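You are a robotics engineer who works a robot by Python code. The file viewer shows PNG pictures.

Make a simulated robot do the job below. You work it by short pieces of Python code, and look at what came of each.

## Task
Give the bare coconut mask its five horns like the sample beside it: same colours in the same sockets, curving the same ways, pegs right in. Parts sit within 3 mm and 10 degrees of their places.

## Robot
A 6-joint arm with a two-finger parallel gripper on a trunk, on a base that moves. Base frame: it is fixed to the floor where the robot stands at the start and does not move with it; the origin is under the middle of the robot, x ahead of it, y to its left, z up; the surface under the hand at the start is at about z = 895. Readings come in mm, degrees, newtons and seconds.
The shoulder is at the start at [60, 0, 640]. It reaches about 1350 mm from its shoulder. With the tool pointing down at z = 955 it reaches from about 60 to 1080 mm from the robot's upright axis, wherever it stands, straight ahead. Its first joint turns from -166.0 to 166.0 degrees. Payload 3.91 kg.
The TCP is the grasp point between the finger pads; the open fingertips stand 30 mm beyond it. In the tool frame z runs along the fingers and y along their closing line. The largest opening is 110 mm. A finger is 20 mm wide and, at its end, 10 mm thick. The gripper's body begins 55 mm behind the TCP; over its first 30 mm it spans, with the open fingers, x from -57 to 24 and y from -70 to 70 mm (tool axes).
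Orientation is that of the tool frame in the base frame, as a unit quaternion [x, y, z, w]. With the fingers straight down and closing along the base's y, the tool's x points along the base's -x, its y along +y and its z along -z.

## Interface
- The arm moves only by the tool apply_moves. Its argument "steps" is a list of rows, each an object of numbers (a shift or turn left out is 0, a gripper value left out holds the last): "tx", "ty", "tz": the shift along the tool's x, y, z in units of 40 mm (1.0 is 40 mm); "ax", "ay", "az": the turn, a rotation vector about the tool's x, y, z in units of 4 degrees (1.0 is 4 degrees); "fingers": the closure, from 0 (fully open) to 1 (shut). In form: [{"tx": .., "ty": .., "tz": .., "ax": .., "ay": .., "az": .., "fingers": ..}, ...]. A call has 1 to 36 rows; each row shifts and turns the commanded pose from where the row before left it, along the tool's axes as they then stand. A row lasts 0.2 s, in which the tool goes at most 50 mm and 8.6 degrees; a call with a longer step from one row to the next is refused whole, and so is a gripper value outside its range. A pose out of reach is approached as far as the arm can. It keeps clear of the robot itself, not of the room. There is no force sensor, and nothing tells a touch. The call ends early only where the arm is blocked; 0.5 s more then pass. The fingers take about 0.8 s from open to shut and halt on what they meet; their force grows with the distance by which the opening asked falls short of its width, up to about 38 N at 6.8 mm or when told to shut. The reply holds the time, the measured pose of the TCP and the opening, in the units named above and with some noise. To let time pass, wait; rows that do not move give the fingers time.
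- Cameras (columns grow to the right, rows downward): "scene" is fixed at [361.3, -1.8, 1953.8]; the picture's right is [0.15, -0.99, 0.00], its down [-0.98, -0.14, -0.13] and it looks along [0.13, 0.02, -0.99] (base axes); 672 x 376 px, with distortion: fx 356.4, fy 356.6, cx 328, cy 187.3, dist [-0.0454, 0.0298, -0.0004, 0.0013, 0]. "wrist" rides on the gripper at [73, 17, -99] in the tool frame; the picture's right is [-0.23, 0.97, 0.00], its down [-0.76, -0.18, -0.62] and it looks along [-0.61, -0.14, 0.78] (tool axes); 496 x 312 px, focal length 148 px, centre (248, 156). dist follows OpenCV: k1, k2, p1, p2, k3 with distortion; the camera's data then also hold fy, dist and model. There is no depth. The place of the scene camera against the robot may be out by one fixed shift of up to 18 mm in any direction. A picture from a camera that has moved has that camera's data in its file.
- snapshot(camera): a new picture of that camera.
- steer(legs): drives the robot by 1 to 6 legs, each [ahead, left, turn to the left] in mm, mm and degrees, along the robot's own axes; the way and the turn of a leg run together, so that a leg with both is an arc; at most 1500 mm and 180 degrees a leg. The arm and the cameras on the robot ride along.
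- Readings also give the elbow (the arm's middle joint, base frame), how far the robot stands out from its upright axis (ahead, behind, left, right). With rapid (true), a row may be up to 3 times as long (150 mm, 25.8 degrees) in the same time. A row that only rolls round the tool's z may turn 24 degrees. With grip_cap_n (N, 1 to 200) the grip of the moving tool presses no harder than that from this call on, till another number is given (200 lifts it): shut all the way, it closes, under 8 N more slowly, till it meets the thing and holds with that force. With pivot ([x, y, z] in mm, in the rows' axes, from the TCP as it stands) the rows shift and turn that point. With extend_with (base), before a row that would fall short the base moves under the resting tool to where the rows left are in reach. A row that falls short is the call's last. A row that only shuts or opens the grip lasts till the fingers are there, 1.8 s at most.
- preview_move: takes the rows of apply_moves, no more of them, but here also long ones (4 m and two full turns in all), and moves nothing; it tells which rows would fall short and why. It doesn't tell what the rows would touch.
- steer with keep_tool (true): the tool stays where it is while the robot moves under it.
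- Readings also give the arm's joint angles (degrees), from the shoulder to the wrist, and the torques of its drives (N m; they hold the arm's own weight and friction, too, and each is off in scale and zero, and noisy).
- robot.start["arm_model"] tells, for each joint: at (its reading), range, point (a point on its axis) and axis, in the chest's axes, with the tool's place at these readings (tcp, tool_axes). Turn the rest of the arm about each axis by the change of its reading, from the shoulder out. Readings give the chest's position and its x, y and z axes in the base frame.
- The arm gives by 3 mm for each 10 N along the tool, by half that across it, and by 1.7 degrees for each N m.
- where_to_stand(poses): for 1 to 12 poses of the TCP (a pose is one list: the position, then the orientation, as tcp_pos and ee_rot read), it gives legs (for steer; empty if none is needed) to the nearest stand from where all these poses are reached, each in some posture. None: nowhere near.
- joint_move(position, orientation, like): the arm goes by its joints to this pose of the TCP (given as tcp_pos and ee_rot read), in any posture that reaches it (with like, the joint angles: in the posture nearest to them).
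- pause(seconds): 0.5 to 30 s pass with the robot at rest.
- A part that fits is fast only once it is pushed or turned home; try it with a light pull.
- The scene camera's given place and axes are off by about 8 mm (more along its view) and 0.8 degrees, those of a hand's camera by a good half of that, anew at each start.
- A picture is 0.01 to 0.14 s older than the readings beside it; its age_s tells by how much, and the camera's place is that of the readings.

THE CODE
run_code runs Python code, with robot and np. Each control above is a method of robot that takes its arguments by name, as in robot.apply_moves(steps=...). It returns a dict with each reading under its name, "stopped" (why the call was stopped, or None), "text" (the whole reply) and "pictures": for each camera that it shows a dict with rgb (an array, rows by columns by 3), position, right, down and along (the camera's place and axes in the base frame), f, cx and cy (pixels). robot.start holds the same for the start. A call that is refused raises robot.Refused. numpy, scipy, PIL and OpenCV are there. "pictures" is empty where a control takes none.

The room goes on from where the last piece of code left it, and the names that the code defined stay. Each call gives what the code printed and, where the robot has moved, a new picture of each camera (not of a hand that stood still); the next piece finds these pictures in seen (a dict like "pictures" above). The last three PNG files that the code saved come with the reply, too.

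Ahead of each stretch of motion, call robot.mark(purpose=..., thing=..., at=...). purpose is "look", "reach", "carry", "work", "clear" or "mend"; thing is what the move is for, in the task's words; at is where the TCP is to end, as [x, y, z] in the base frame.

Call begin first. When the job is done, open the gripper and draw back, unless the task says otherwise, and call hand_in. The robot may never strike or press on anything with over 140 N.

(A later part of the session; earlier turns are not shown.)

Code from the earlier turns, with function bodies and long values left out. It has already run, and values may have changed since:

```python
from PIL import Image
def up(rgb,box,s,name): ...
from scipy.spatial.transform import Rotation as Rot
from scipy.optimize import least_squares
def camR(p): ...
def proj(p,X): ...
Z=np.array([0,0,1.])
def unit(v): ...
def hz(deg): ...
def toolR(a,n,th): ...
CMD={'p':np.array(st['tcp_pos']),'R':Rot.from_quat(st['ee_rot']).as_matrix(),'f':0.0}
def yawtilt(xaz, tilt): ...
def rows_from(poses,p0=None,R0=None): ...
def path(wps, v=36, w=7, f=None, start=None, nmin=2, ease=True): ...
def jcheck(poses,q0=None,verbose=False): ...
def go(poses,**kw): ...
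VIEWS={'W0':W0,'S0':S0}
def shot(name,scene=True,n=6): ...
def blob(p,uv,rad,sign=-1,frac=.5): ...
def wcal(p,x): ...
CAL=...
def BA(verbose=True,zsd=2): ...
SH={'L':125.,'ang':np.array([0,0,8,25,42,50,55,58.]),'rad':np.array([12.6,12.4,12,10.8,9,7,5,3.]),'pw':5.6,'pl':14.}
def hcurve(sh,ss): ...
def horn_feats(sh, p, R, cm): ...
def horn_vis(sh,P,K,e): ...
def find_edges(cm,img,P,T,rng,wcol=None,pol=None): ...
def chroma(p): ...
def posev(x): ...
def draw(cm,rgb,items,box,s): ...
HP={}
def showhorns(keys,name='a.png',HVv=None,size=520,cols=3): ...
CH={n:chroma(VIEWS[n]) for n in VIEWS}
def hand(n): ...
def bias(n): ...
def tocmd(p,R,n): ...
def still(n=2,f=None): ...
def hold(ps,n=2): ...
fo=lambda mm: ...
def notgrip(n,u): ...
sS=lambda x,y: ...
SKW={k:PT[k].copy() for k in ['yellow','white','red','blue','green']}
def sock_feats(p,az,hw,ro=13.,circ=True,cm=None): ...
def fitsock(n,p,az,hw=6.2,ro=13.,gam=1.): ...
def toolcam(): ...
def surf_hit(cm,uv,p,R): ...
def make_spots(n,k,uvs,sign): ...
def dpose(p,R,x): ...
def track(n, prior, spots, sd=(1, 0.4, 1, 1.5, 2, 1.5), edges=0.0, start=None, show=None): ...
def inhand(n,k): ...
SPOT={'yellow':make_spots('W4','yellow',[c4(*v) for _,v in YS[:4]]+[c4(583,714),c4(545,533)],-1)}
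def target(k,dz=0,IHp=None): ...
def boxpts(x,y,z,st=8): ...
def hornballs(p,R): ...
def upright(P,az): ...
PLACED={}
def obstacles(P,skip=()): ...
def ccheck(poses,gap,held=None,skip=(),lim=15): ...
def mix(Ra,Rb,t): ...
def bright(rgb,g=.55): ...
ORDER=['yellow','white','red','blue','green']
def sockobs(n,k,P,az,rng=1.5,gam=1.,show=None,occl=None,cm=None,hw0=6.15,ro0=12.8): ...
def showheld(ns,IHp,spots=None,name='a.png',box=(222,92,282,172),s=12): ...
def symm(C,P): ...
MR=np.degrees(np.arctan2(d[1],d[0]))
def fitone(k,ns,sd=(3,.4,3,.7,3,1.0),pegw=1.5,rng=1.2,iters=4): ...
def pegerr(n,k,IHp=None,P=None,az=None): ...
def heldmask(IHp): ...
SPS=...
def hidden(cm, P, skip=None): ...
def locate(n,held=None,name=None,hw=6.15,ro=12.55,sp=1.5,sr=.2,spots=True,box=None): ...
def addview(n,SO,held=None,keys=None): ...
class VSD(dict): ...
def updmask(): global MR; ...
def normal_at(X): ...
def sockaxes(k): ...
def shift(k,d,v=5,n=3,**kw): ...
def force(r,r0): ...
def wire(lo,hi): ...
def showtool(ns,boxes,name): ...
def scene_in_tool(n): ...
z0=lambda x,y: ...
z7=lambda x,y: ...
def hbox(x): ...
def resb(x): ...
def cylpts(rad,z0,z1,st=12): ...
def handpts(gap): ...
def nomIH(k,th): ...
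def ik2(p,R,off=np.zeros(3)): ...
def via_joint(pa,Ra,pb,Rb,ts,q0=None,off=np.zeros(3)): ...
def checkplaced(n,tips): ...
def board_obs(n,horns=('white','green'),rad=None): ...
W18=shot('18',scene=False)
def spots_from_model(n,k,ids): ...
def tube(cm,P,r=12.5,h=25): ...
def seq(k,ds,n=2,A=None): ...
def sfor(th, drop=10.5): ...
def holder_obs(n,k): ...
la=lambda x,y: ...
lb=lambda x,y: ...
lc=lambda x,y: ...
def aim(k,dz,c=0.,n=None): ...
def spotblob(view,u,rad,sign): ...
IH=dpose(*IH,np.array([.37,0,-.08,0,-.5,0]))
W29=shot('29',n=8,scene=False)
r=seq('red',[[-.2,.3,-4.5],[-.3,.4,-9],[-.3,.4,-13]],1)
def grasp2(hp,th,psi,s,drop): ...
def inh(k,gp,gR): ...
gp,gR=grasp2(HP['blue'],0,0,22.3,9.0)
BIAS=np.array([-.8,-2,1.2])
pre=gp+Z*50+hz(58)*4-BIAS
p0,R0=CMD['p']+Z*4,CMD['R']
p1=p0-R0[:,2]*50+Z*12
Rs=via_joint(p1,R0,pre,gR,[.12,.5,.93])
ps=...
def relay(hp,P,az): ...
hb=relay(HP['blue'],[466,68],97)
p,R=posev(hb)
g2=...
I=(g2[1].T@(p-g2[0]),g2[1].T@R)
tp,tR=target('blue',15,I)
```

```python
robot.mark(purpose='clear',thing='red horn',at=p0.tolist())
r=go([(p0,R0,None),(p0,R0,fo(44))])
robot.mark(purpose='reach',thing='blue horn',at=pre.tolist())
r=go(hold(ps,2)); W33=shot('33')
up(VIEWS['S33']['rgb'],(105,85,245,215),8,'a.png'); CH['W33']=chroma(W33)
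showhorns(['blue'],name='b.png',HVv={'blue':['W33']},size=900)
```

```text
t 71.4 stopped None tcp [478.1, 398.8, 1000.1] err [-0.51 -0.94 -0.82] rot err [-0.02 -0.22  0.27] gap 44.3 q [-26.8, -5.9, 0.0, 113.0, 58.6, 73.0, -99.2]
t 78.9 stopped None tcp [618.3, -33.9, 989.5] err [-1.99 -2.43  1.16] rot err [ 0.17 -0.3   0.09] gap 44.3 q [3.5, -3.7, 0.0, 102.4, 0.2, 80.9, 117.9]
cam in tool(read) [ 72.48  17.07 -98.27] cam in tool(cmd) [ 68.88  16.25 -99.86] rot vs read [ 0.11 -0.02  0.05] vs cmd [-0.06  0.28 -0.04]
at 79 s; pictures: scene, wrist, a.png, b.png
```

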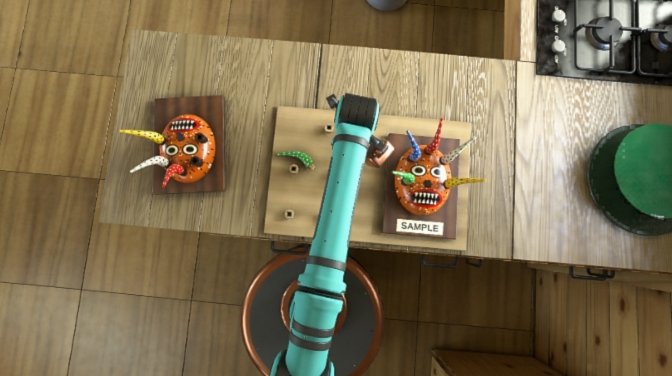

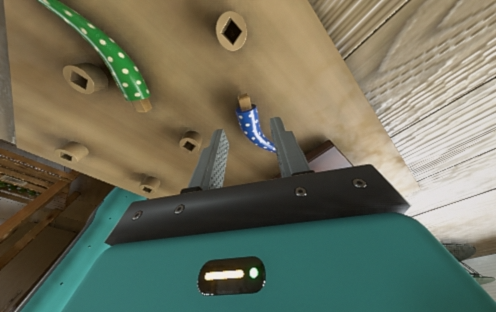

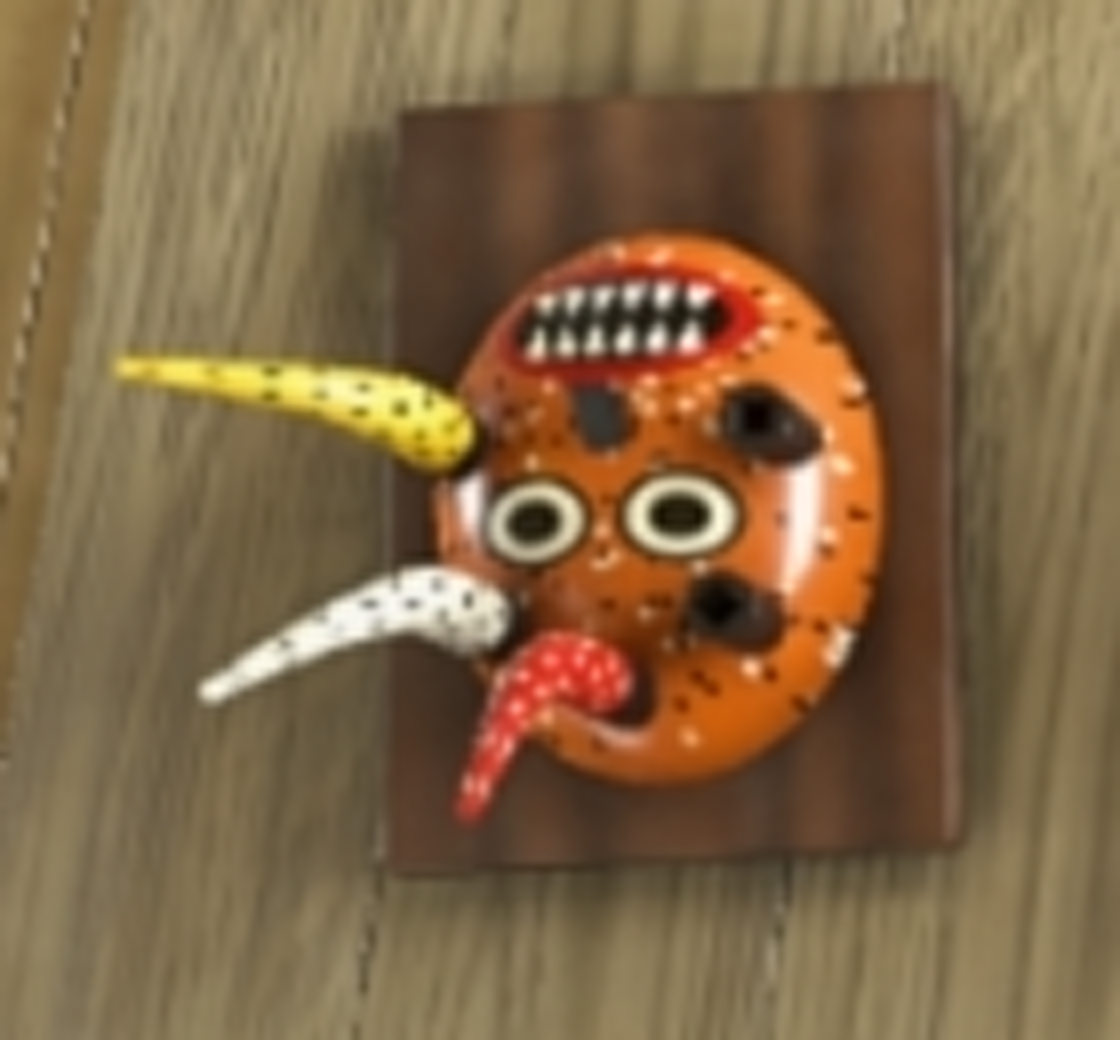

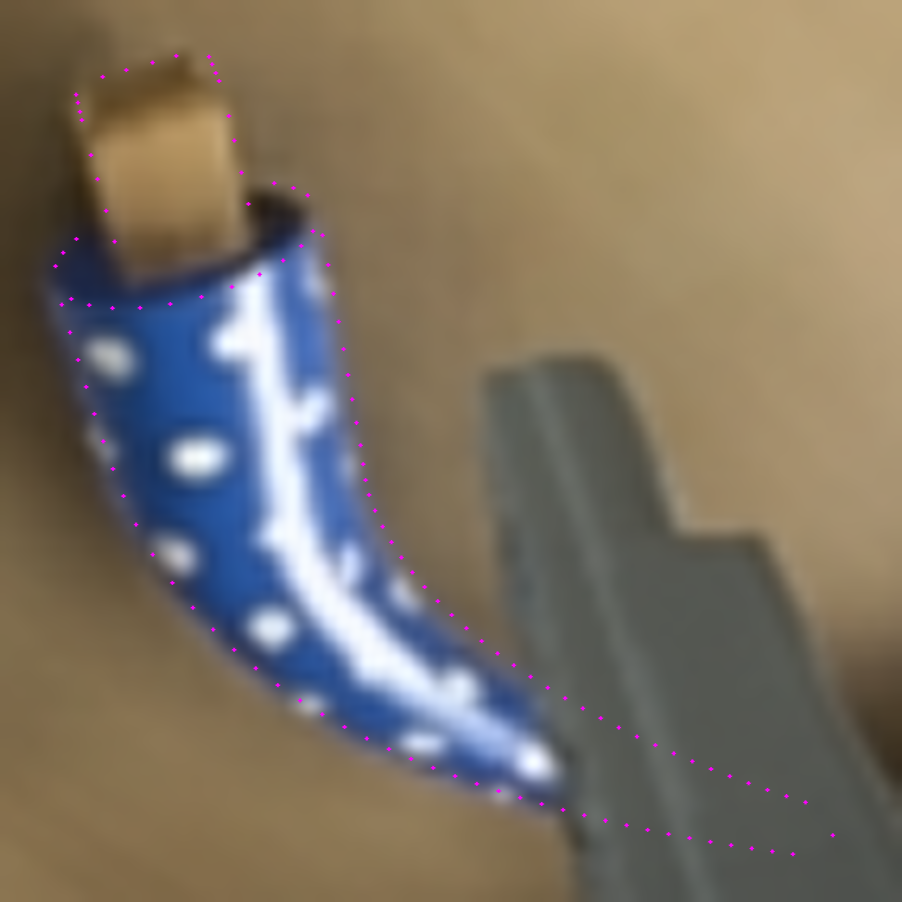

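```python
checkplaced('S33',{'red':np.array([105+468/8,85+820/8])})
board_obs('W33',horns=('green',)); print(bias('W33')[0])
HP['blue']=fitone('blue',['S3','W0','W17','W18','W33'],sd=(3,.2,3,.3,3,.5))
gp,gR=grasp2(HP['blue'],0,0,22.3,9.0); cp,cR=tocmd(gp,gR,'W33')
robot.mark(purpose='reach',thing='blue horn',at=cp.tolist())
r=go(hold(path([(cp,cR)],v=18,f=fo(38)),1)+[(cp,cR,1.0)]); W34=shot('34',scene=False); CH['W34']=chroma(W34)
board_obs('W34',horns=('green',)); print(bias('W34')[0]); IHb=inhand('W34','blue'); print(IHb[0],IHb[1].T)
showheld(['W34'],IHb)
```

```text
red tip off (c,n) at nominal height [ 2.02 -1.45]
W33 v [ 0.66  0.17 -1.26 -0.08 -0.01 -0.03] sd [0.21 0.24 0.26 0.07 0.06 0.06] {'h1': [-0.0, -0.12], 'h2': [0.21, 0.03], 'h3': [-0.4, 0.38], 'h4': [-0.08, -0.0], 'gs5': [0.04, 0.21], 'gs7': [-0.01, -0.06]}
[-1.62 -2.9   1.7 ]
blue change [-0.15  0.1   0.02 -0.24 -0.09 -0.2 ] sd [0.07 0.11 0.09 0.17 0.09 0.34] 127.14321064164523 355
t 80.7 stopped None tcp [619.2, -33.7, 941.5] err [0.35 0.22 3.45] rot err [-0.04 -0.23  0.1 ] gap 23.2 q [3.4, -3.2, 0.0, 107.1, -0.3, 75.9, 118.1]
cam in tool(read) [ 71.33  14.7  -97.89] cam in tool(cmd) [  71.56   14.39 -101.5 ] rot vs read [-0.01 -0.04 -0.18] vs cmd [-0.22  0.04 -0.28]
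W34 v [ 0.84 -0.48 -0.57 -0.16 -0.03 -0.01] sd [0.14 0.18 0.23 0.07 0.06 0.05] {'h1': [-0.0, -0.02], 'h2': [0.08, -0.05], 'h3': [-0.46, 0.51], 'h4': [-0.04, 0.08]}
[-1.48 -0.45  2.74]
[10.24  1.14 21.23] [[ 0.    0.99  0.12]
 [-0.04  0.12 -0.99]
 [-1.   -0.    0.04]]
at 81 s; pictures: scene, wrist, a.png
```

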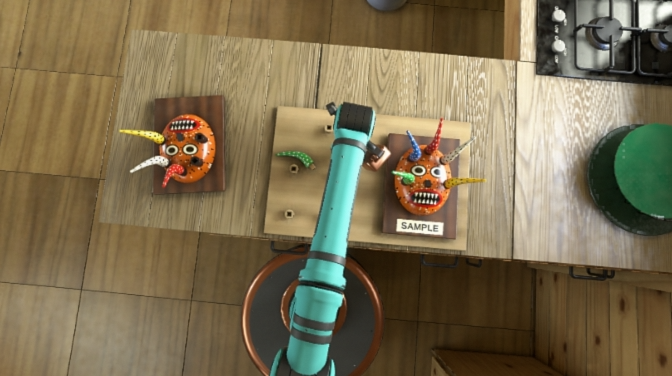

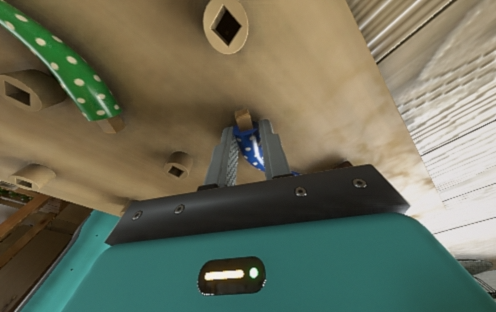

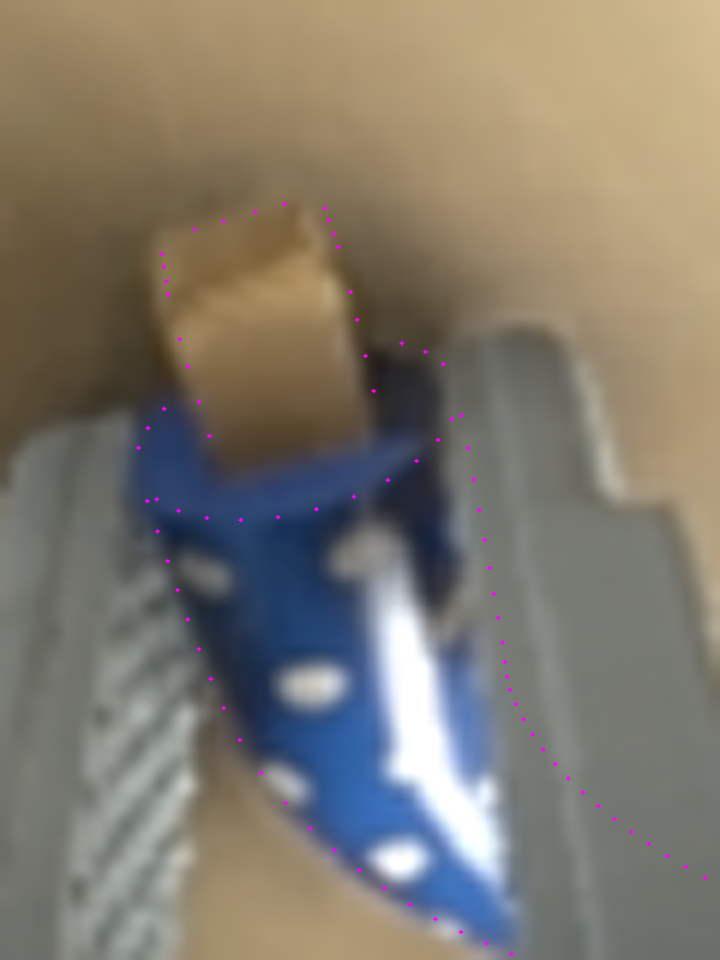

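```python
IHb=dpose(*IHb,np.array([-.9,0,0,0,0,0.]))
p,R=posev(hb); R2=R@IHb[1].T; R2=yawtilt(277,0); p2=p-R2@IHb[0]; p2[2]=hand('W34')[0][2]; print(p2)
c2_=p2-np.array([-.5,-2,1.3])
p0,R0=CMD['p'],CMD['R']; Yz=lambda d:Rot.from_euler('z',d,degrees=True).as_matrix()@R0
tot=(277-58.6)
ps=path([(p0+[-3,8,42],Yz(2)),(np.array([590,25,1000.]),Yz(30)),(np.array([520,70,1000.]),Yz(130)),(c2_+Z*42,Yz(tot-6)),(c2_+Z*10,R2),(c2_,R2)],w=8.2,v=28); print(len(ps)); jcheck(ps); ccheck(ps[1:],23,IHb,skip=['l_blue'],lim=22)
```

```text
[465.    78.19 940.79]
30
jmin [-11. -18.   0. 103.  -0.  77. -86.] jmax [  3.  -3.   0. 120.   1.  83. 118.] maxstep [2. 1. 0. 3. 0. 3. 8.] ok True
close: {('fing', 'floor'): (4.0, 28), ('horn', 'floor'): (-0.6, 28)}
at 81 s; pictures: none, as the robot has not moved
```

```python
robot.mark(purpose='carry',thing='blue horn, to a free spot for a tilted grip',at=c2_.tolist())
r=go(hold(ps,1)+[(c2_,R2,fo(40))])
hb=np.r_[p2+R2@IHb[0],Rot.from_matrix(R2@IHb[1]).as_rotvec()]; hb[2]=HP['blue'][2]
THB=42; bs=np.array([-.5,-2,1.3])
ps=[]
for t in (.1,.28,.46,.64,.82,.94,1.):
    th=THB*t; g=grasp2(hb,th,0,sfor(th)+.5*t,8.0+2.3*t-2*np.sin(np.pi*t)); ps.append((g[0]-bs,g[1],fo(40)))
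print([ (np.linalg.norm(ps[0][0]-CMD['p']))]); jcheck(ps)
robot.mark(purpose='reach',thing='blue horn',at=ps[-1][0].tolist())
r=go(hold(ps,2)); W35=shot('35'); CH['W35']=chroma(W35)
HP['blue']=hb; board_obs('W35',horns=('green',)); print(bias('W35')[0])
showhorns(['blue'],HVv={'blue':['W35']},size=900)
```

```text
t 87.4 stopped None tcp [464.1, 79.6, 939.8] err [-1.4  -0.59  0.31] rot err [-0.01  0.16  0.22] gap 40.1 q [-11.3, -17.5, 0.0, 120.0, -0.1, 77.5, -85.9]
[np.float64(4.360020462045873)]
jmin [-32. -17.   0. 120. -37.  78. -82.] jmax [-14. -12.   0. 122.  -4.  91. -59.] maxstep [4. 1. 0. 1. 7. 3. 6.] ok True
t 89.9 stopped None tcp [463.3, 99.8, 936.6] err [ 0.38 -0.28  0.4 ] rot err [-0.   -0.06 -0.16] gap 40.1 q [-31.4, -12.3, 0.0, 121.7, -37.4, 90.9, -58.9]
cam in tool(read) [ 75.09  17.63 -98.33] cam in tool(cmd) [ 75.53  17.39 -98.45] rot vs read [-0.01  0.01 -0.15] vs cmd [-0.07  0.02  0.01]
W35 v [ 1.    1.47  0.18  0.02 -0.13  0.  ] sd [0.14 0.16 0.1  0.06 0.04 0.03] {'h1': [-0.08, -0.01], 'h3': [-0.12, -0.02], 'h4': [0.06, 0.07], 'h5': [-0.31, 0.02], 'gs1': [0.28, 0.13], 'gs2': [0.18, -0.04], 'gs3': [0.36, -0.02], 'gs4': [-0.01, 0.1], 'gs5': [0.06, -0.18], 'gs6': [0.13, 0.02], 'gs8': [-0.3, -0.02], 'gs9': [-0.08, -0.25]}
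[-0.83 -0.91  0.91]
at 90 s; pictures: scene, wrist, a.png
```

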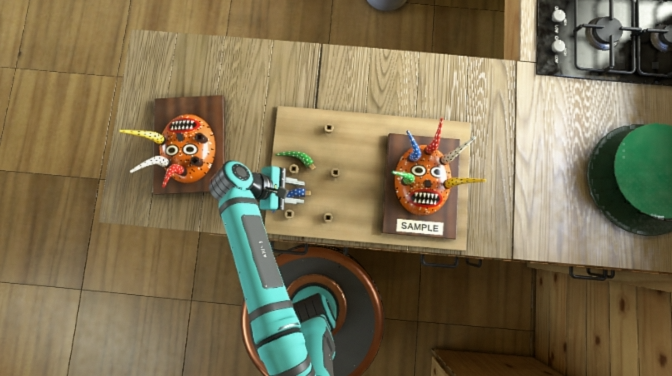

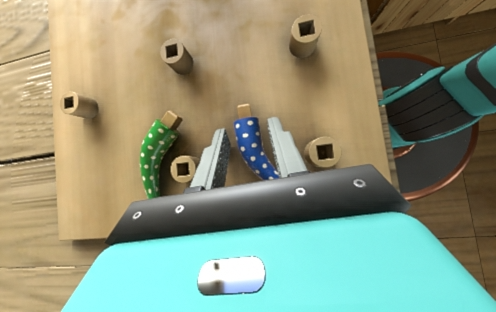

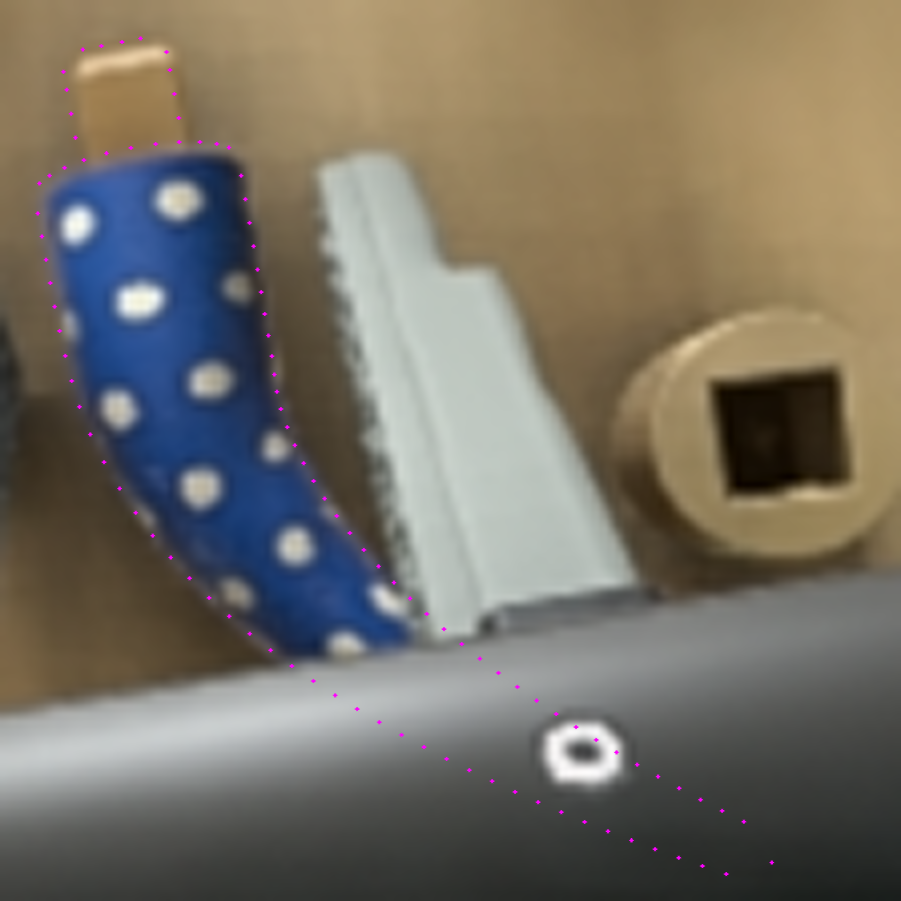

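```python
holder_obs('W35','h2')
PT=BA(False); updmask()
for i,k in enumerate(['yellow','white','red']): PLACED[k]=upright(SKW[k],MR+45*i)
HP['white']=fitone('white',['W3','W4','W17','W18']); HP['green']=fitone('green',['W3','W4','W17','W18','W35'],sd=(3,.3,3,.3,3,.5)); print('z white, green',HP['white'][2],HP['green'][2])
HP['blue'][2]=HP['white'][2]; HP['blue']=fitone('blue',['W35'],sd=(3,.15,3,.3,3,.5))
SPOT['blue']=spots_from_model('W35','blue',[0,1,2,3,4,5]); IH0=inhand('W35','blue'); print(IH0[0],IH0[1].T)
robot.mark(purpose='reach',thing='blue horn',at=CMD['p'].tolist())
r=go(still(1,1.0)); W36=shot('36',scene=False)
p,R,x=track('W36',IH0,SPOT['blue'],start=[-IH0[0][1],0,0,0,0,0],sd=(1,.2,1,.6,2,.8),edges=.7); IH=(p,R); print(p,R.T)
showheld(['W36'],IH,SPOT['blue'][0])
NB=-1.15
tp,tR=aim('blue',14.2+18); tp=tp-np.array([-.5,-2.2,.6])
p0,R0=CMD['p'],CMD['R']; p1=p0+Z*42
Rs=via_joint(p1,R0,tp,tR,[.25,.85])
ps=path([(p1,R0),(np.array([478,160,1030.]),Rs[0]),(np.array([512,315,1052.]),Rs[1]),(tp,tR)],w=7.5,v=32); print(len(ps),tp); jcheck(ps); ccheck(ps,23,IH,skip=['l_blue'],lim=25)
```

```text
W35 h2 [ 0.21 -0.08]
{'w': array([-0.36,  1.01, -0.47, -0.39,  0.23,  0.2 ]), 's': array([  3.57,  -3.55, -21.2 ,  -0.38,   0.24,   0.12]), 'm': array([[-28.45, -93.67,  -1.17],
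       [-28.56, -93.49,  -1.32],
       [ -3.59, -11.32,  -0.36]]), 'zt': np.float64(894.9413146862452), 'v': {'W0': array([-0.18, -1.08,  0.17, -0.03, -0.01, -0.03]), 'W1': array([-0.14, -0.44, -0.76, -0.  , -0.13,  0.08]), 'W17': array([-0.48,  0.27, -0.34, -0.02,  0.11,  0.04]), 'W18': array([-0.67, -0.09,  0.38, -0.03,  0.03, -0.  ]), 'W2': array([-0.52,  1.43,  0.06,  0.07,  0.  , -0.07]), 'W20': array([-1.33,  1.68,  0.26,  0.18, -0.22,  0.19]), 'W25': array([-0.26, -0.28,  0.6 ,  0.01, -0.11,  0.03]), 'W26': array([-0.36,  0.25, -0.31, -0.01,  0.02,  0.01]), 'W3': array([ 1.09, -1.13,  0.84, -0.02,  0.04, -0.  ]), 'W33': array([ 0.25,  0.38, -0.84, -0.02,  0.  , -0.02]), 'W34': array([ 0.44,  0.02, -0.31, -0.01, -0.01,  0.01]), 'W35': array([ 0.58,  0.96,  0.3 , -0.06, -0.02,  0.01]), 'W4': array([ 0.37, -0.48, -0.38,  0.03,  0.04, -0.02]), 'W6': array([ 0.75,  0.15,  0.34, -0.03,  0.  ,  0.  ]), 'W7': array([-0.91, -0.82, -0.22,  0.07, -0.05,  0.01])}} 246.55357916488632 
sd [0.29 0.31 0.54 0.04 0.04 0.07 2.04 1.83 1.5  0.1  0.11 0.07 0.65]
101.25539431686039 {'yellow': array([546.61, 488.31, 977.53]), 'white': array([485.17, 462.76, 976.59]), 'red': array([470.18, 415.96, 976.3 ]), 'blue': array([501.96, 378.51, 976.58]), 'green': array([568.46, 378.39, 977.56])}
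white change [-0.03  0.33  0.13 -0.04  0.02  0.01] sd [0.06 0.07 0.05 0.14 0.11 0.32] 70.32848581259394 326
green change [0.08 0.32 0.15 0.19 0.12 0.16] sd [0.04 0.08 0.06 0.14 0.08 0.19] 160.1675082631245 468
z white, green 919.644356917168 919.8107368963472
blue change [ 0.44 -0.03  1.31  0.14  0.35 -0.04] sd [0.11 0.15 0.11 0.29 0.2  0.49] 24.581880269018754 60
spots vs model [[0.3, -0.1, -0.2], [0.8, 0.1, -0.3], [-0.1, -0.0, -0.2], [0.3, 0.0, -0.1], [0.6, 0.6, -0.1], [0.6, 0.5, -0.2]]
[10.38  0.34 32.92] [[-0.07  0.99  0.1 ]
 [ 0.63  0.12 -0.77]
 [-0.77  0.01 -0.64]]
t 90.5 stopped None tcp [463.3, 99.6, 936.6] err [ 0.38 -0.48  0.4 ] rot err [ 0.02  0.12 -0.14] gap 23.3 q [-31.4, -12.3, 0.0, 121.7, -37.4, 90.9, -59.0]
cam in tool(read) [ 75.    17.81 -98.33] cam in tool(cmd) [ 75.7   17.22 -98.3 ] rot vs read [ 0.05  0.05 -0.08] vs cmd [-0.14  0.02 -0.05]
W36 change [-0.41 -0.02  0.62  0.28 -0.08  0.37] sd [0.15 0.18 0.11 0.5  0.22 0.69] spot res [ 0.21 -0.03  0.11  0.01  0.05 -0.05 -0.04  0.02 -0.22 -0.02 -0.07  0.07]
[ 9.93 -0.07 32.5 ] [[-0.07  0.99  0.09]
 [ 0.63  0.11 -0.77]
 [-0.77  0.   -0.63]]
qa [-32. -13.   0. 118. -38.  95. -62.] qb [ -27.    7.    0.   93.   41.  110. -122.]
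17 [ 518.33  372.77 1036.43]
jmin [ -32.  -13.    0.   93.  -38.   92. -122.] jmax [-25.   7.   0. 120.  41. 113. -60.] maxstep [1. 2. 0. 5. 6. 3. 6.] ok True
close: {('fing', 'floor'): (17.7, 0), ('horn', 'floor'): (15.0, 0), ('horn', 's_blue'): (16.1, 16), ('horn', 'p_red'): (24.3, 16)}
at 91 s; pictures: scene, wrist, a.png
```

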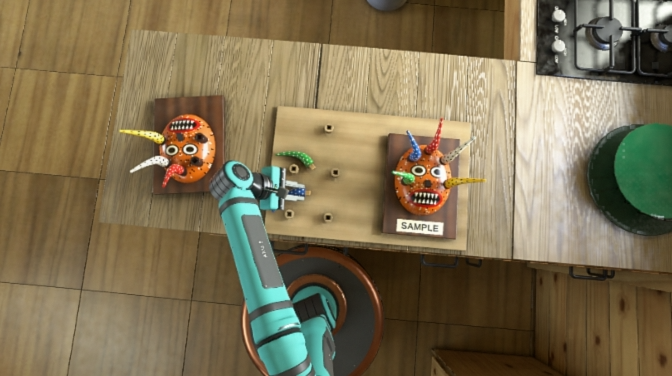

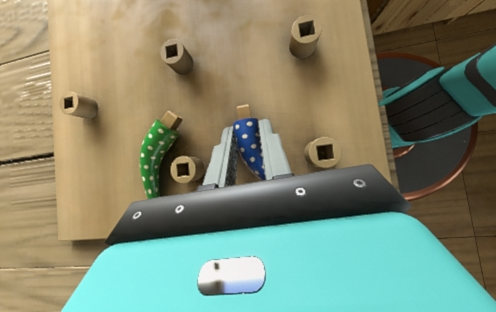

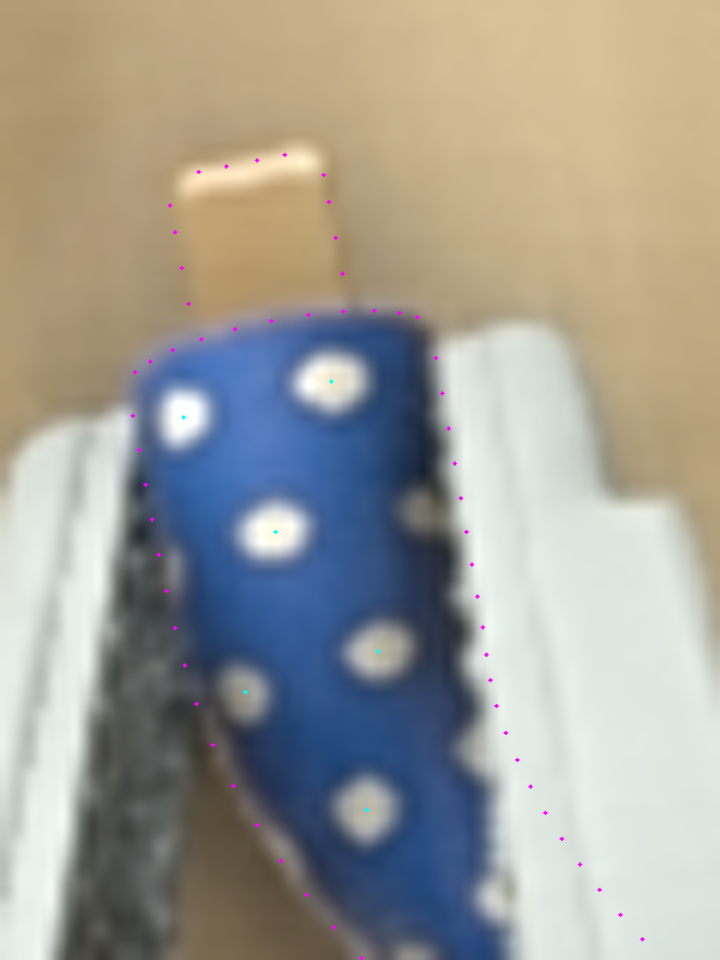

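```python
ps=path([(p1,R0),(np.array([470,165,1025.]),Rs[0]),(np.array([508,315,1046.]),Rs[1]),(tp,tR)],w=7.5,v=32); jcheck(ps); ccheck(ps,23,IH,skip=['l_blue'],lim=25)
pv=robot.preview_move(steps=rows_from(ps))['text']; print(pv)
if 'every row' in pv:
    robot.mark(purpose='carry',thing='blue horn',at=tp.tolist())
    r=go(hold(ps,3)); W37=shot('37',n=10)
    SO=locate('W37',IH,'a.png',box=(60,0,420,190)); track('W37',IH,SPOT['blue'],sd=(1,.25,1,1,2,1.)); pegerr('W37','blue'); print(bias('W37')[0])
    showheld(['W36','W37'],IH,SPOT['blue'][0],name='b.png')
```

```text
jmin [ -32.  -13.    0.   93.  -38.   92. -122.] jmax [-25.   7.   0. 120.  41. 112. -60.] maxstep [1. 2. 0. 4. 6. 3. 6.] ok True
close: {('fing', 'floor'): (17.6, 0), ('horn', 'floor'): (14.9, 0), ('horn', 's_blue'): (16.1, 16), ('horn', 'p_red'): (24.3, 16)}
every row is in reach
t 94.8 stopped None tcp [515.7, 371.7, 1035.7] err [-2.63 -1.07 -0.73] rot err [-0.22 -0.33 -0.35] gap 23.2 q [-26.6, 6.9, 0.0, 93.5, 41.3, 109.2, -122.3]
cam in tool(read) [  72.86   16.9  -100.81] cam in tool(cmd) [ 71.5   19.79 -99.33] rot vs read [ 0.14 -0.06 -0.15] vs cmd [0.38 0.33 0.11]
W37 v [ 0.55 -1.1  -0.24 -0.17  0.12  0.04] sd [0.42 0.39 0.28 0.13 0.14 0.14] {np.str_('blue'): (47, 0.15), np.str_('green'): (49, 0.35)} {'sp7': [-0.62, -1.26], 'sp9': [0.14, 0.14], 'sp11': [0.35, 0.21], 'sp2': [0.03, 0.61]}
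W37 change [ 0.25 -0.03 -0.08 -0.22 -0.52  0.08] sd [0.23 0.25 0.22 0.91 0.27 0.96] spot res [-0.01 -0.16  0.04  0.02  0.4   0.14 -0.04 -0.67  1.05 -3.77 -0.26  0.01]
peg tip vs hole (c,n,up) [ 0.66 -1.97 17.49] shoulder [ 0.7  -2.01 31.69] tilt about c,n,a [ 0.13  0.15 -0.28]
[-1.74 -2.42  0.14]
at 95 s; pictures: scene, wrist, a.png, b.png
```

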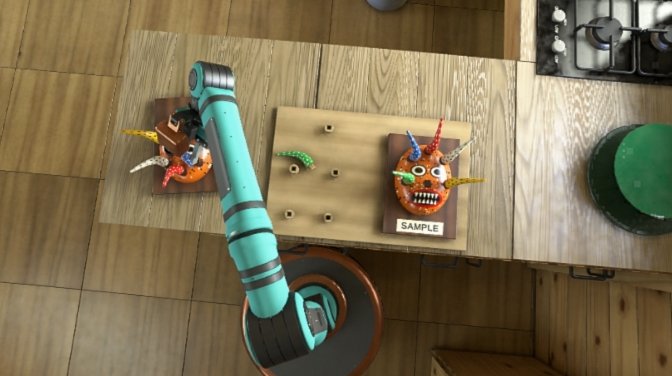

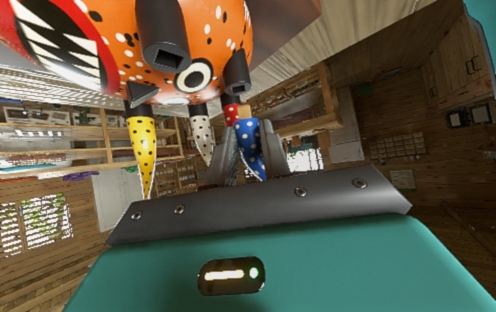

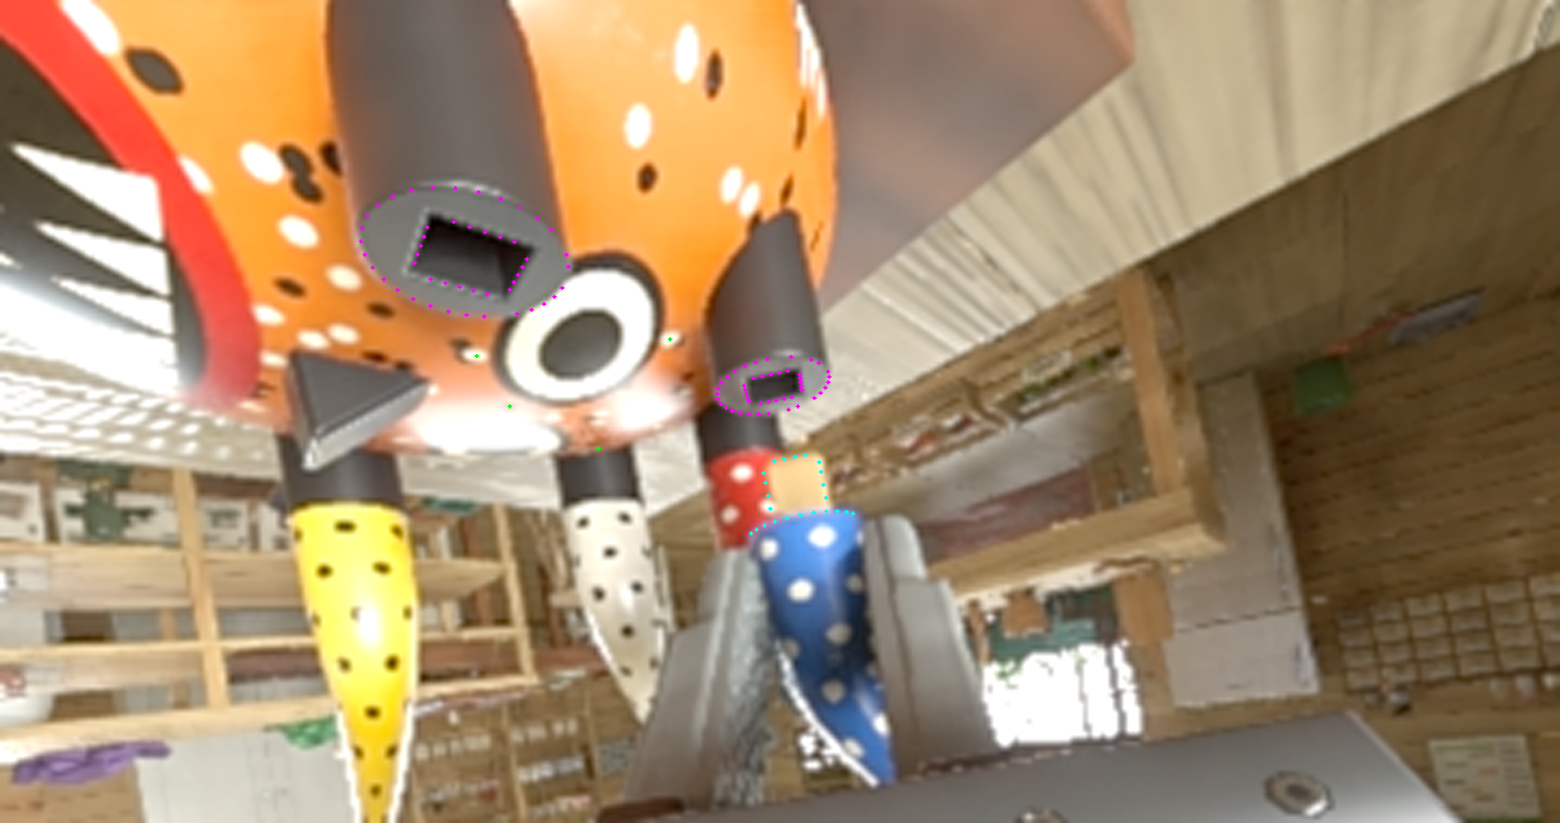

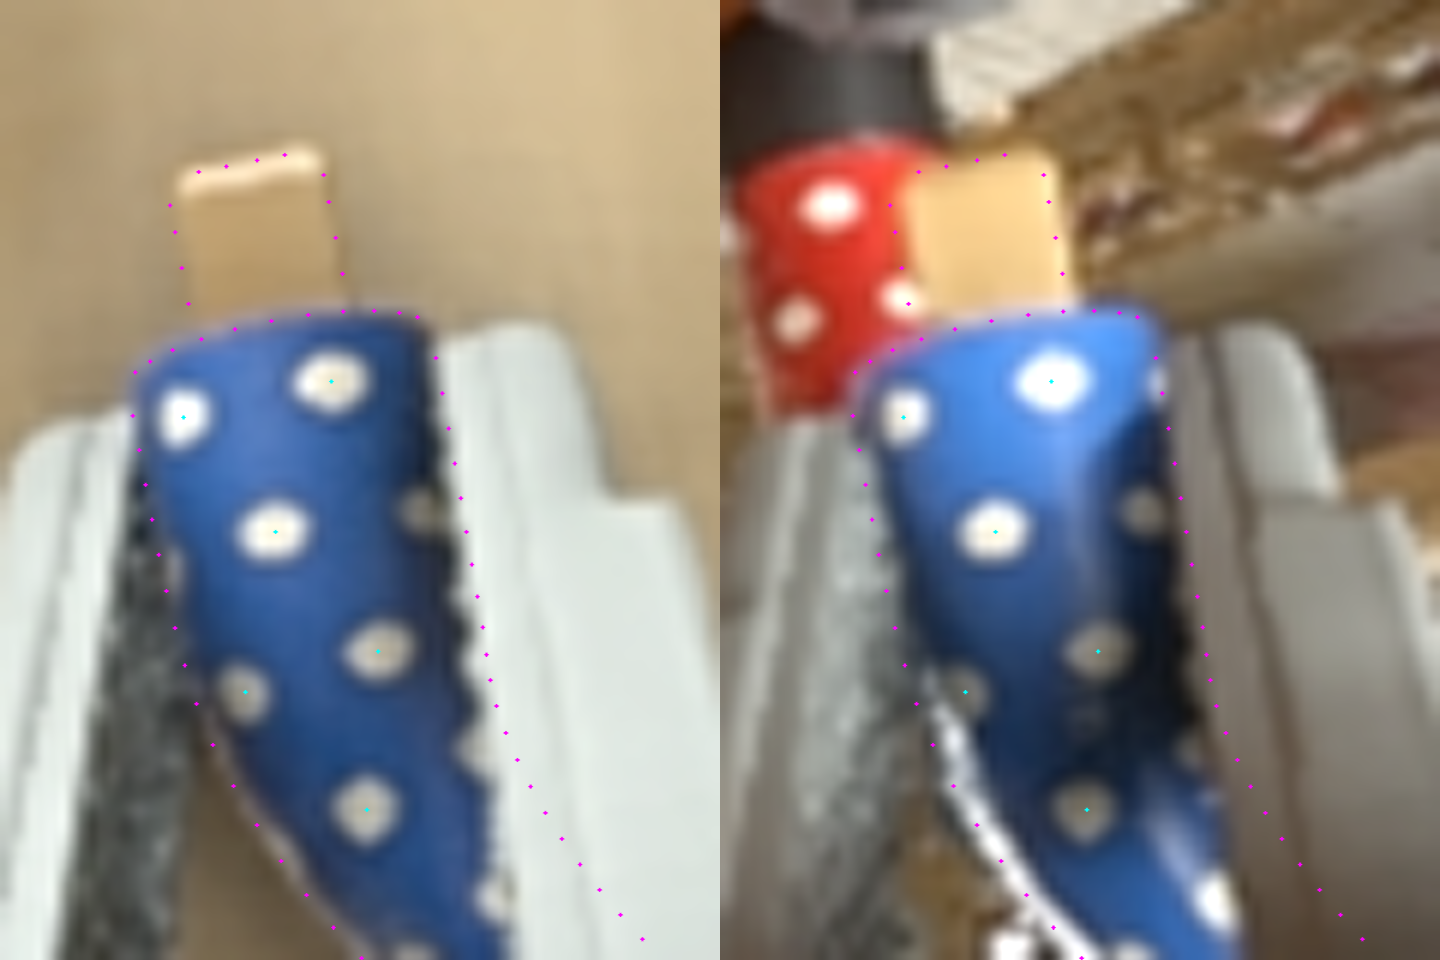

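```python
def locate(n,held=None,name=None,hw=6.15,ro=12.55,sp=1.5,sr=.2,spots=True,box=None,bad=()):
    V=VIEWS[n]; img=(255*(V['rgb']/255.)**.8).astype(np.float32); x=CAL['v'].get(n,np.zeros(6)).copy(); free=heldmask(held) if held is not None else (lambda u:np.ones(len(u),bool))
    c_=lambda z:wcal(V,CAL['w']+z); Ps=[];Ts=[];Ks=[]; cm=c_(x)
    for i,k in enumerate(ORDER):
        if k not in PLACED:
            P,T,K=sock_feats(SKW[k],MR+45*i,hw,ro); ok=~hidden(cm,P,k); Ps.append(P[ok]);Ts.append(T[ok]);Ks+=[k]*ok.sum()
        e=cm['position']-SKW[k]; e[2]=0; D=np.linalg.norm(e); e/=D; rt=12.4; d=np.cross(Z,e); zs=np.arange(2,11,1.5)
        P=np.array([SKW[k]+e*rt*rt/D+s*d*rt*np.sqrt(1-(rt/D)**2)-Z*z for s in(-1,1) for z in zs]); keep=PLACED.pop(k,None); ok=~hidden(cm,P,k)
        if keep is not None: PLACED[k]=keep
        Ps.append(P[ok]);Ts.append(np.tile(Z,(ok.sum(),1)));Ks+=['t'+k]*ok.sum()
    P=np.concatenate(Ps);T=np.concatenate(Ts);Ks=np.array(Ks); SPk=[k for k in SPS if k not in bad and not hidden(cm,PT[k][None])[0]] if spots else []
    for it,rng in enumerate((3.5,2.5,2,1.3,1.3)):
        cm=c_(x); q,nn,s=find_edges(cm,img,P,T,rng); u=proj(cm,P); v=(s>4)&notgrip(n,u)&free(u)
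        dep=((P-cm['position'])@camR(cm))[:,2]; sg=np.hypot(.3,.15*148/dep); SO=[]
        if it>=2:
            for k in SPk:
                u0=proj(cm,PT[k])[0]; d=((PT[k]-cm['position'])@camR(cm))[2]; rad=SPS[k][1]*148/d*2.2+1
                if d<20 or not(rad+3<u0[0]<493-rad and rad+3<u0[1]<309-rad) or not notgrip(n,u0[None])[0] or not free(u0[None])[0]: continue
                u1=blob(V,u0,rad,SPS[k][0])
                if np.linalg.norm(u1-u0)<1.0: SO.append((k,u1,np.hypot(.2,.2*148/d)))
        def res(z):
            cm=c_(z); e=np.r_[(((proj(cm,P)-q)*nn).sum(1)/sg)[v]*.6,np.array([(proj(cm,PT[k])[0]-u1)/s_ for k,u1,s_ in SO]).ravel()]
            return np.r_[np.sign(e)*np.sqrt(np.log1p(e*e)),z[:3]/sp,z[3:]/sr]
        r=least_squares(res,x); x=r.x
    CAL['v'][n]=x; cm=c_(x); e=((proj(cm,P)-q)*nn).sum(1)
    print(n,'v',x,'sd',np.sqrt(np.diag(np.linalg.inv(r.jac.T@r.jac))),{str(k):(int((v&(Ks==k)).sum()),round(float(np.median(np.abs(e[v&(Ks==k)]))),2)) for k in set(Ks[v])},{k:(proj(cm,PT[k])[0]-u1).round(2).tolist() for k,u1,_ in SO})
    if name:
        it=[(proj(cm,P[v]),(255,0,255)),([u1 for _,u1,_ in SO],(0,255,0))]
        if held is not None:
            tc=toolcam(); Ph,Th,K,Pl,e=horn_feats(SH,*held,tc); it.append((proj(tc,Ph[horn_vis(SH,Pl,K,e)&(K!='sil')]),(0,255,255)))
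        box=box or (15,0,300,150)
        Image.fromarray(draw(cm,bright(V['rgb'],.7),it,box,1400/(box[2]-box[0]))).save(name)
    return SO
IH=dpose(*IH,np.array([.35,0,0,0,-.4,0]))
locate('W37',IH,bad=('sp7',)); pegerr('W37','blue')
hp_,hR_=hand('W37'); e=sockaxes('blue').T@(hp_+hR_@(IH[0]-IH[1][:,2]*SH['pl'])-SKW['blue']); d=np.array([.1,-1.1,1.6])-e; print(d)
robot.mark(purpose='carry',thing='blue horn',at=(CMD['p']+Z*d[2]).tolist())
r=shift('blue',d,v=9,n=3); W38=shot('38',n=8,scene=False)
SO=locate('W38',IH,'a.png',box=(215,80,275,135),bad=('sp7',)); pegerr('W38','blue'); print(bias('W38')[0])
```

```text
W37 v [ 0.37 -1.38 -0.   -0.23  0.08  0.05] sd [0.28 0.34 0.23 0.12 0.08 0.15] {'twhite': (11, 0.26), 'blue': (48, 0.24), 'tyellow': (6, 0.26), 'tred': (10, 0.12), 'tblue': (10, 0.3), 'green': (47, 0.36), 'tgreen': (12, 0.38)} {'sp9': [0.29, 0.14], 'sp11': [0.49, 0.21], 'sp2': [0.24, 0.57]}
peg tip vs hole (c,n,up) [ 0.86 -2.25 17.33] shoulder [ 0.8  -2.27 31.53] tilt about c,n,a [ 0.07 -0.25 -0.33]
[ -0.76   1.15 -15.73]
t 95.8 stopped None tcp [517.5, 372.2, 1020.9] err [-2.21 -0.56  0.19] rot err [-0.27 -0.31 -0.2 ] gap 23.2 q [-26.6, 7.2, 0.0, 94.8, 40.9, 108.0, -123.5]
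cam in tool(read) [  74.15   17.84 -100.1 ] cam in tool(cmd) [ 72.16  19.77 -99.38] rot vs read [ 0.14 -0.09 -0.09] vs cmd [0.23 0.31 0.11]
W38 v [ 0.21 -1.86  1.41 -0.21 -0.    0.13] sd [0.25 0.33 0.26 0.14 0.08 0.16] {'twhite': (10, 0.31), 'blue': (18, 0.19), 'tyellow': (6, 0.05), 'tred': (6, 0.14), 'tblue': (10, 0.17), 'green': (48, 0.25), 'tgreen': (12, 0.39)} {'sp11': [0.37, 0.66], 'sp2': [0.22, 0.85]}
peg tip vs hole (c,n,up) [ 0.14 -2.01  0.51] shoulder [ 0.04 -2.04 14.71] tilt about c,n,a [ 0.1  -0.43 -0.29]
[-2.52 -1.49 -1.13]
at 96 s; pictures: scene, wrist, a.png
```

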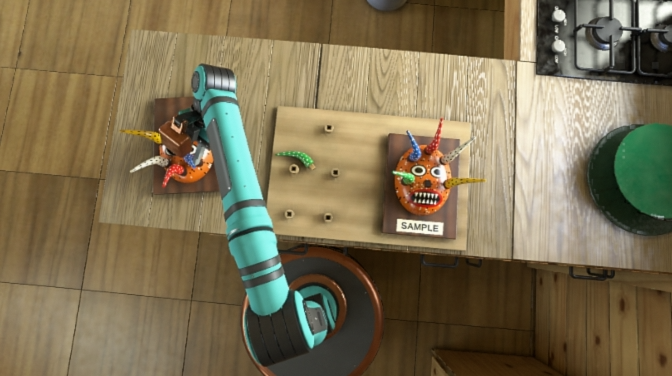

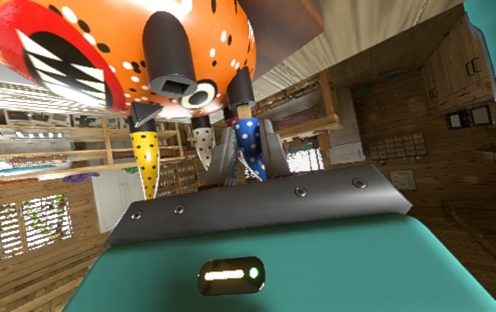

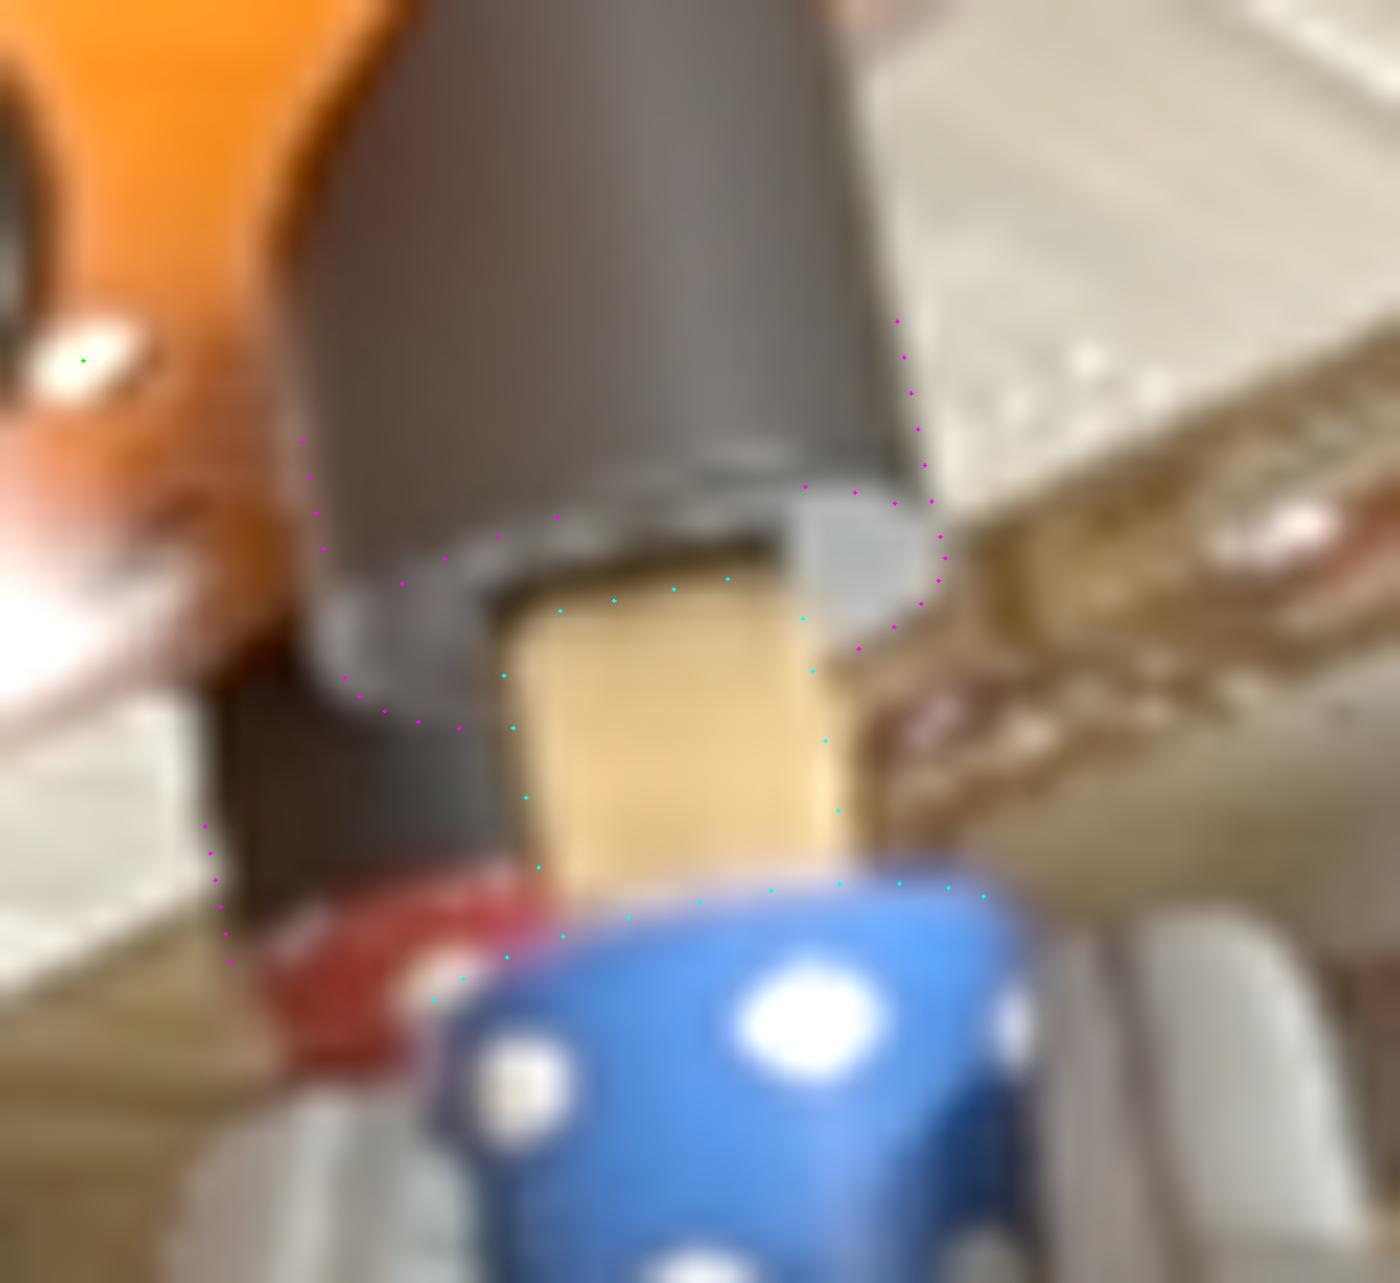

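```python
robot.mark(purpose='work',thing='blue horn',at=(CMD['p']-Z*5).tolist())
r=seq('blue',[[-.45,.95,0],[-.45,.95,-2.2],[-.45,.95,-5]],1); W39=shot('39',n=6,scene=False)
SO=locate('W39',IH,'a.png',box=(215,80,275,135),bad=('sp7',)); pegerr('W39','blue'); print(bias('W39')[0],'F',sockaxes('blue').T@force(r,W38['read']))
```

```text
t 96.8 stopped None tcp [519.4, 371.1, 1015.2] err [-1.35 -1.51 -0.51] rot err [-0.27 -0.31 -0.2 ] gap 23.2 q [-26.5, 7.4, 0.0, 95.1, 40.7, 107.7, -123.9]
cam in tool(read) [ 73.27  17.77 -99.03] cam in tool(cmd) [ 72.58  20.14 -98.79] rot vs read [ 0.17 -0.11  0.04] vs cmd [0.26 0.3  0.24]
W39 v [-0.25 -0.75  0.63 -0.17  0.07  0.07] sd [0.25 0.33 0.27 0.14 0.08 0.16] {'twhite': (11, 0.5), 'blue': (16, 0.14), 'tyellow': (6, 0.07), 'tred': (5, 0.11), 'tblue': (10, 0.22), 'green': (48, 0.16), 'tgreen': (11, 0.22)} {'sp11': [0.41, 0.57], 'sp2': [0.43, 0.8]}
peg tip vs hole (c,n,up) [-0.58 -0.42 -4.21] shoulder [-0.69 -0.45  9.99] tilt about c,n,a [ 0.11 -0.45 -0.32]
[-1.84 -1.6  -0.85] F [-1.26  2.44  0.68]
at 97 s; pictures: scene, wrist, a.png
```

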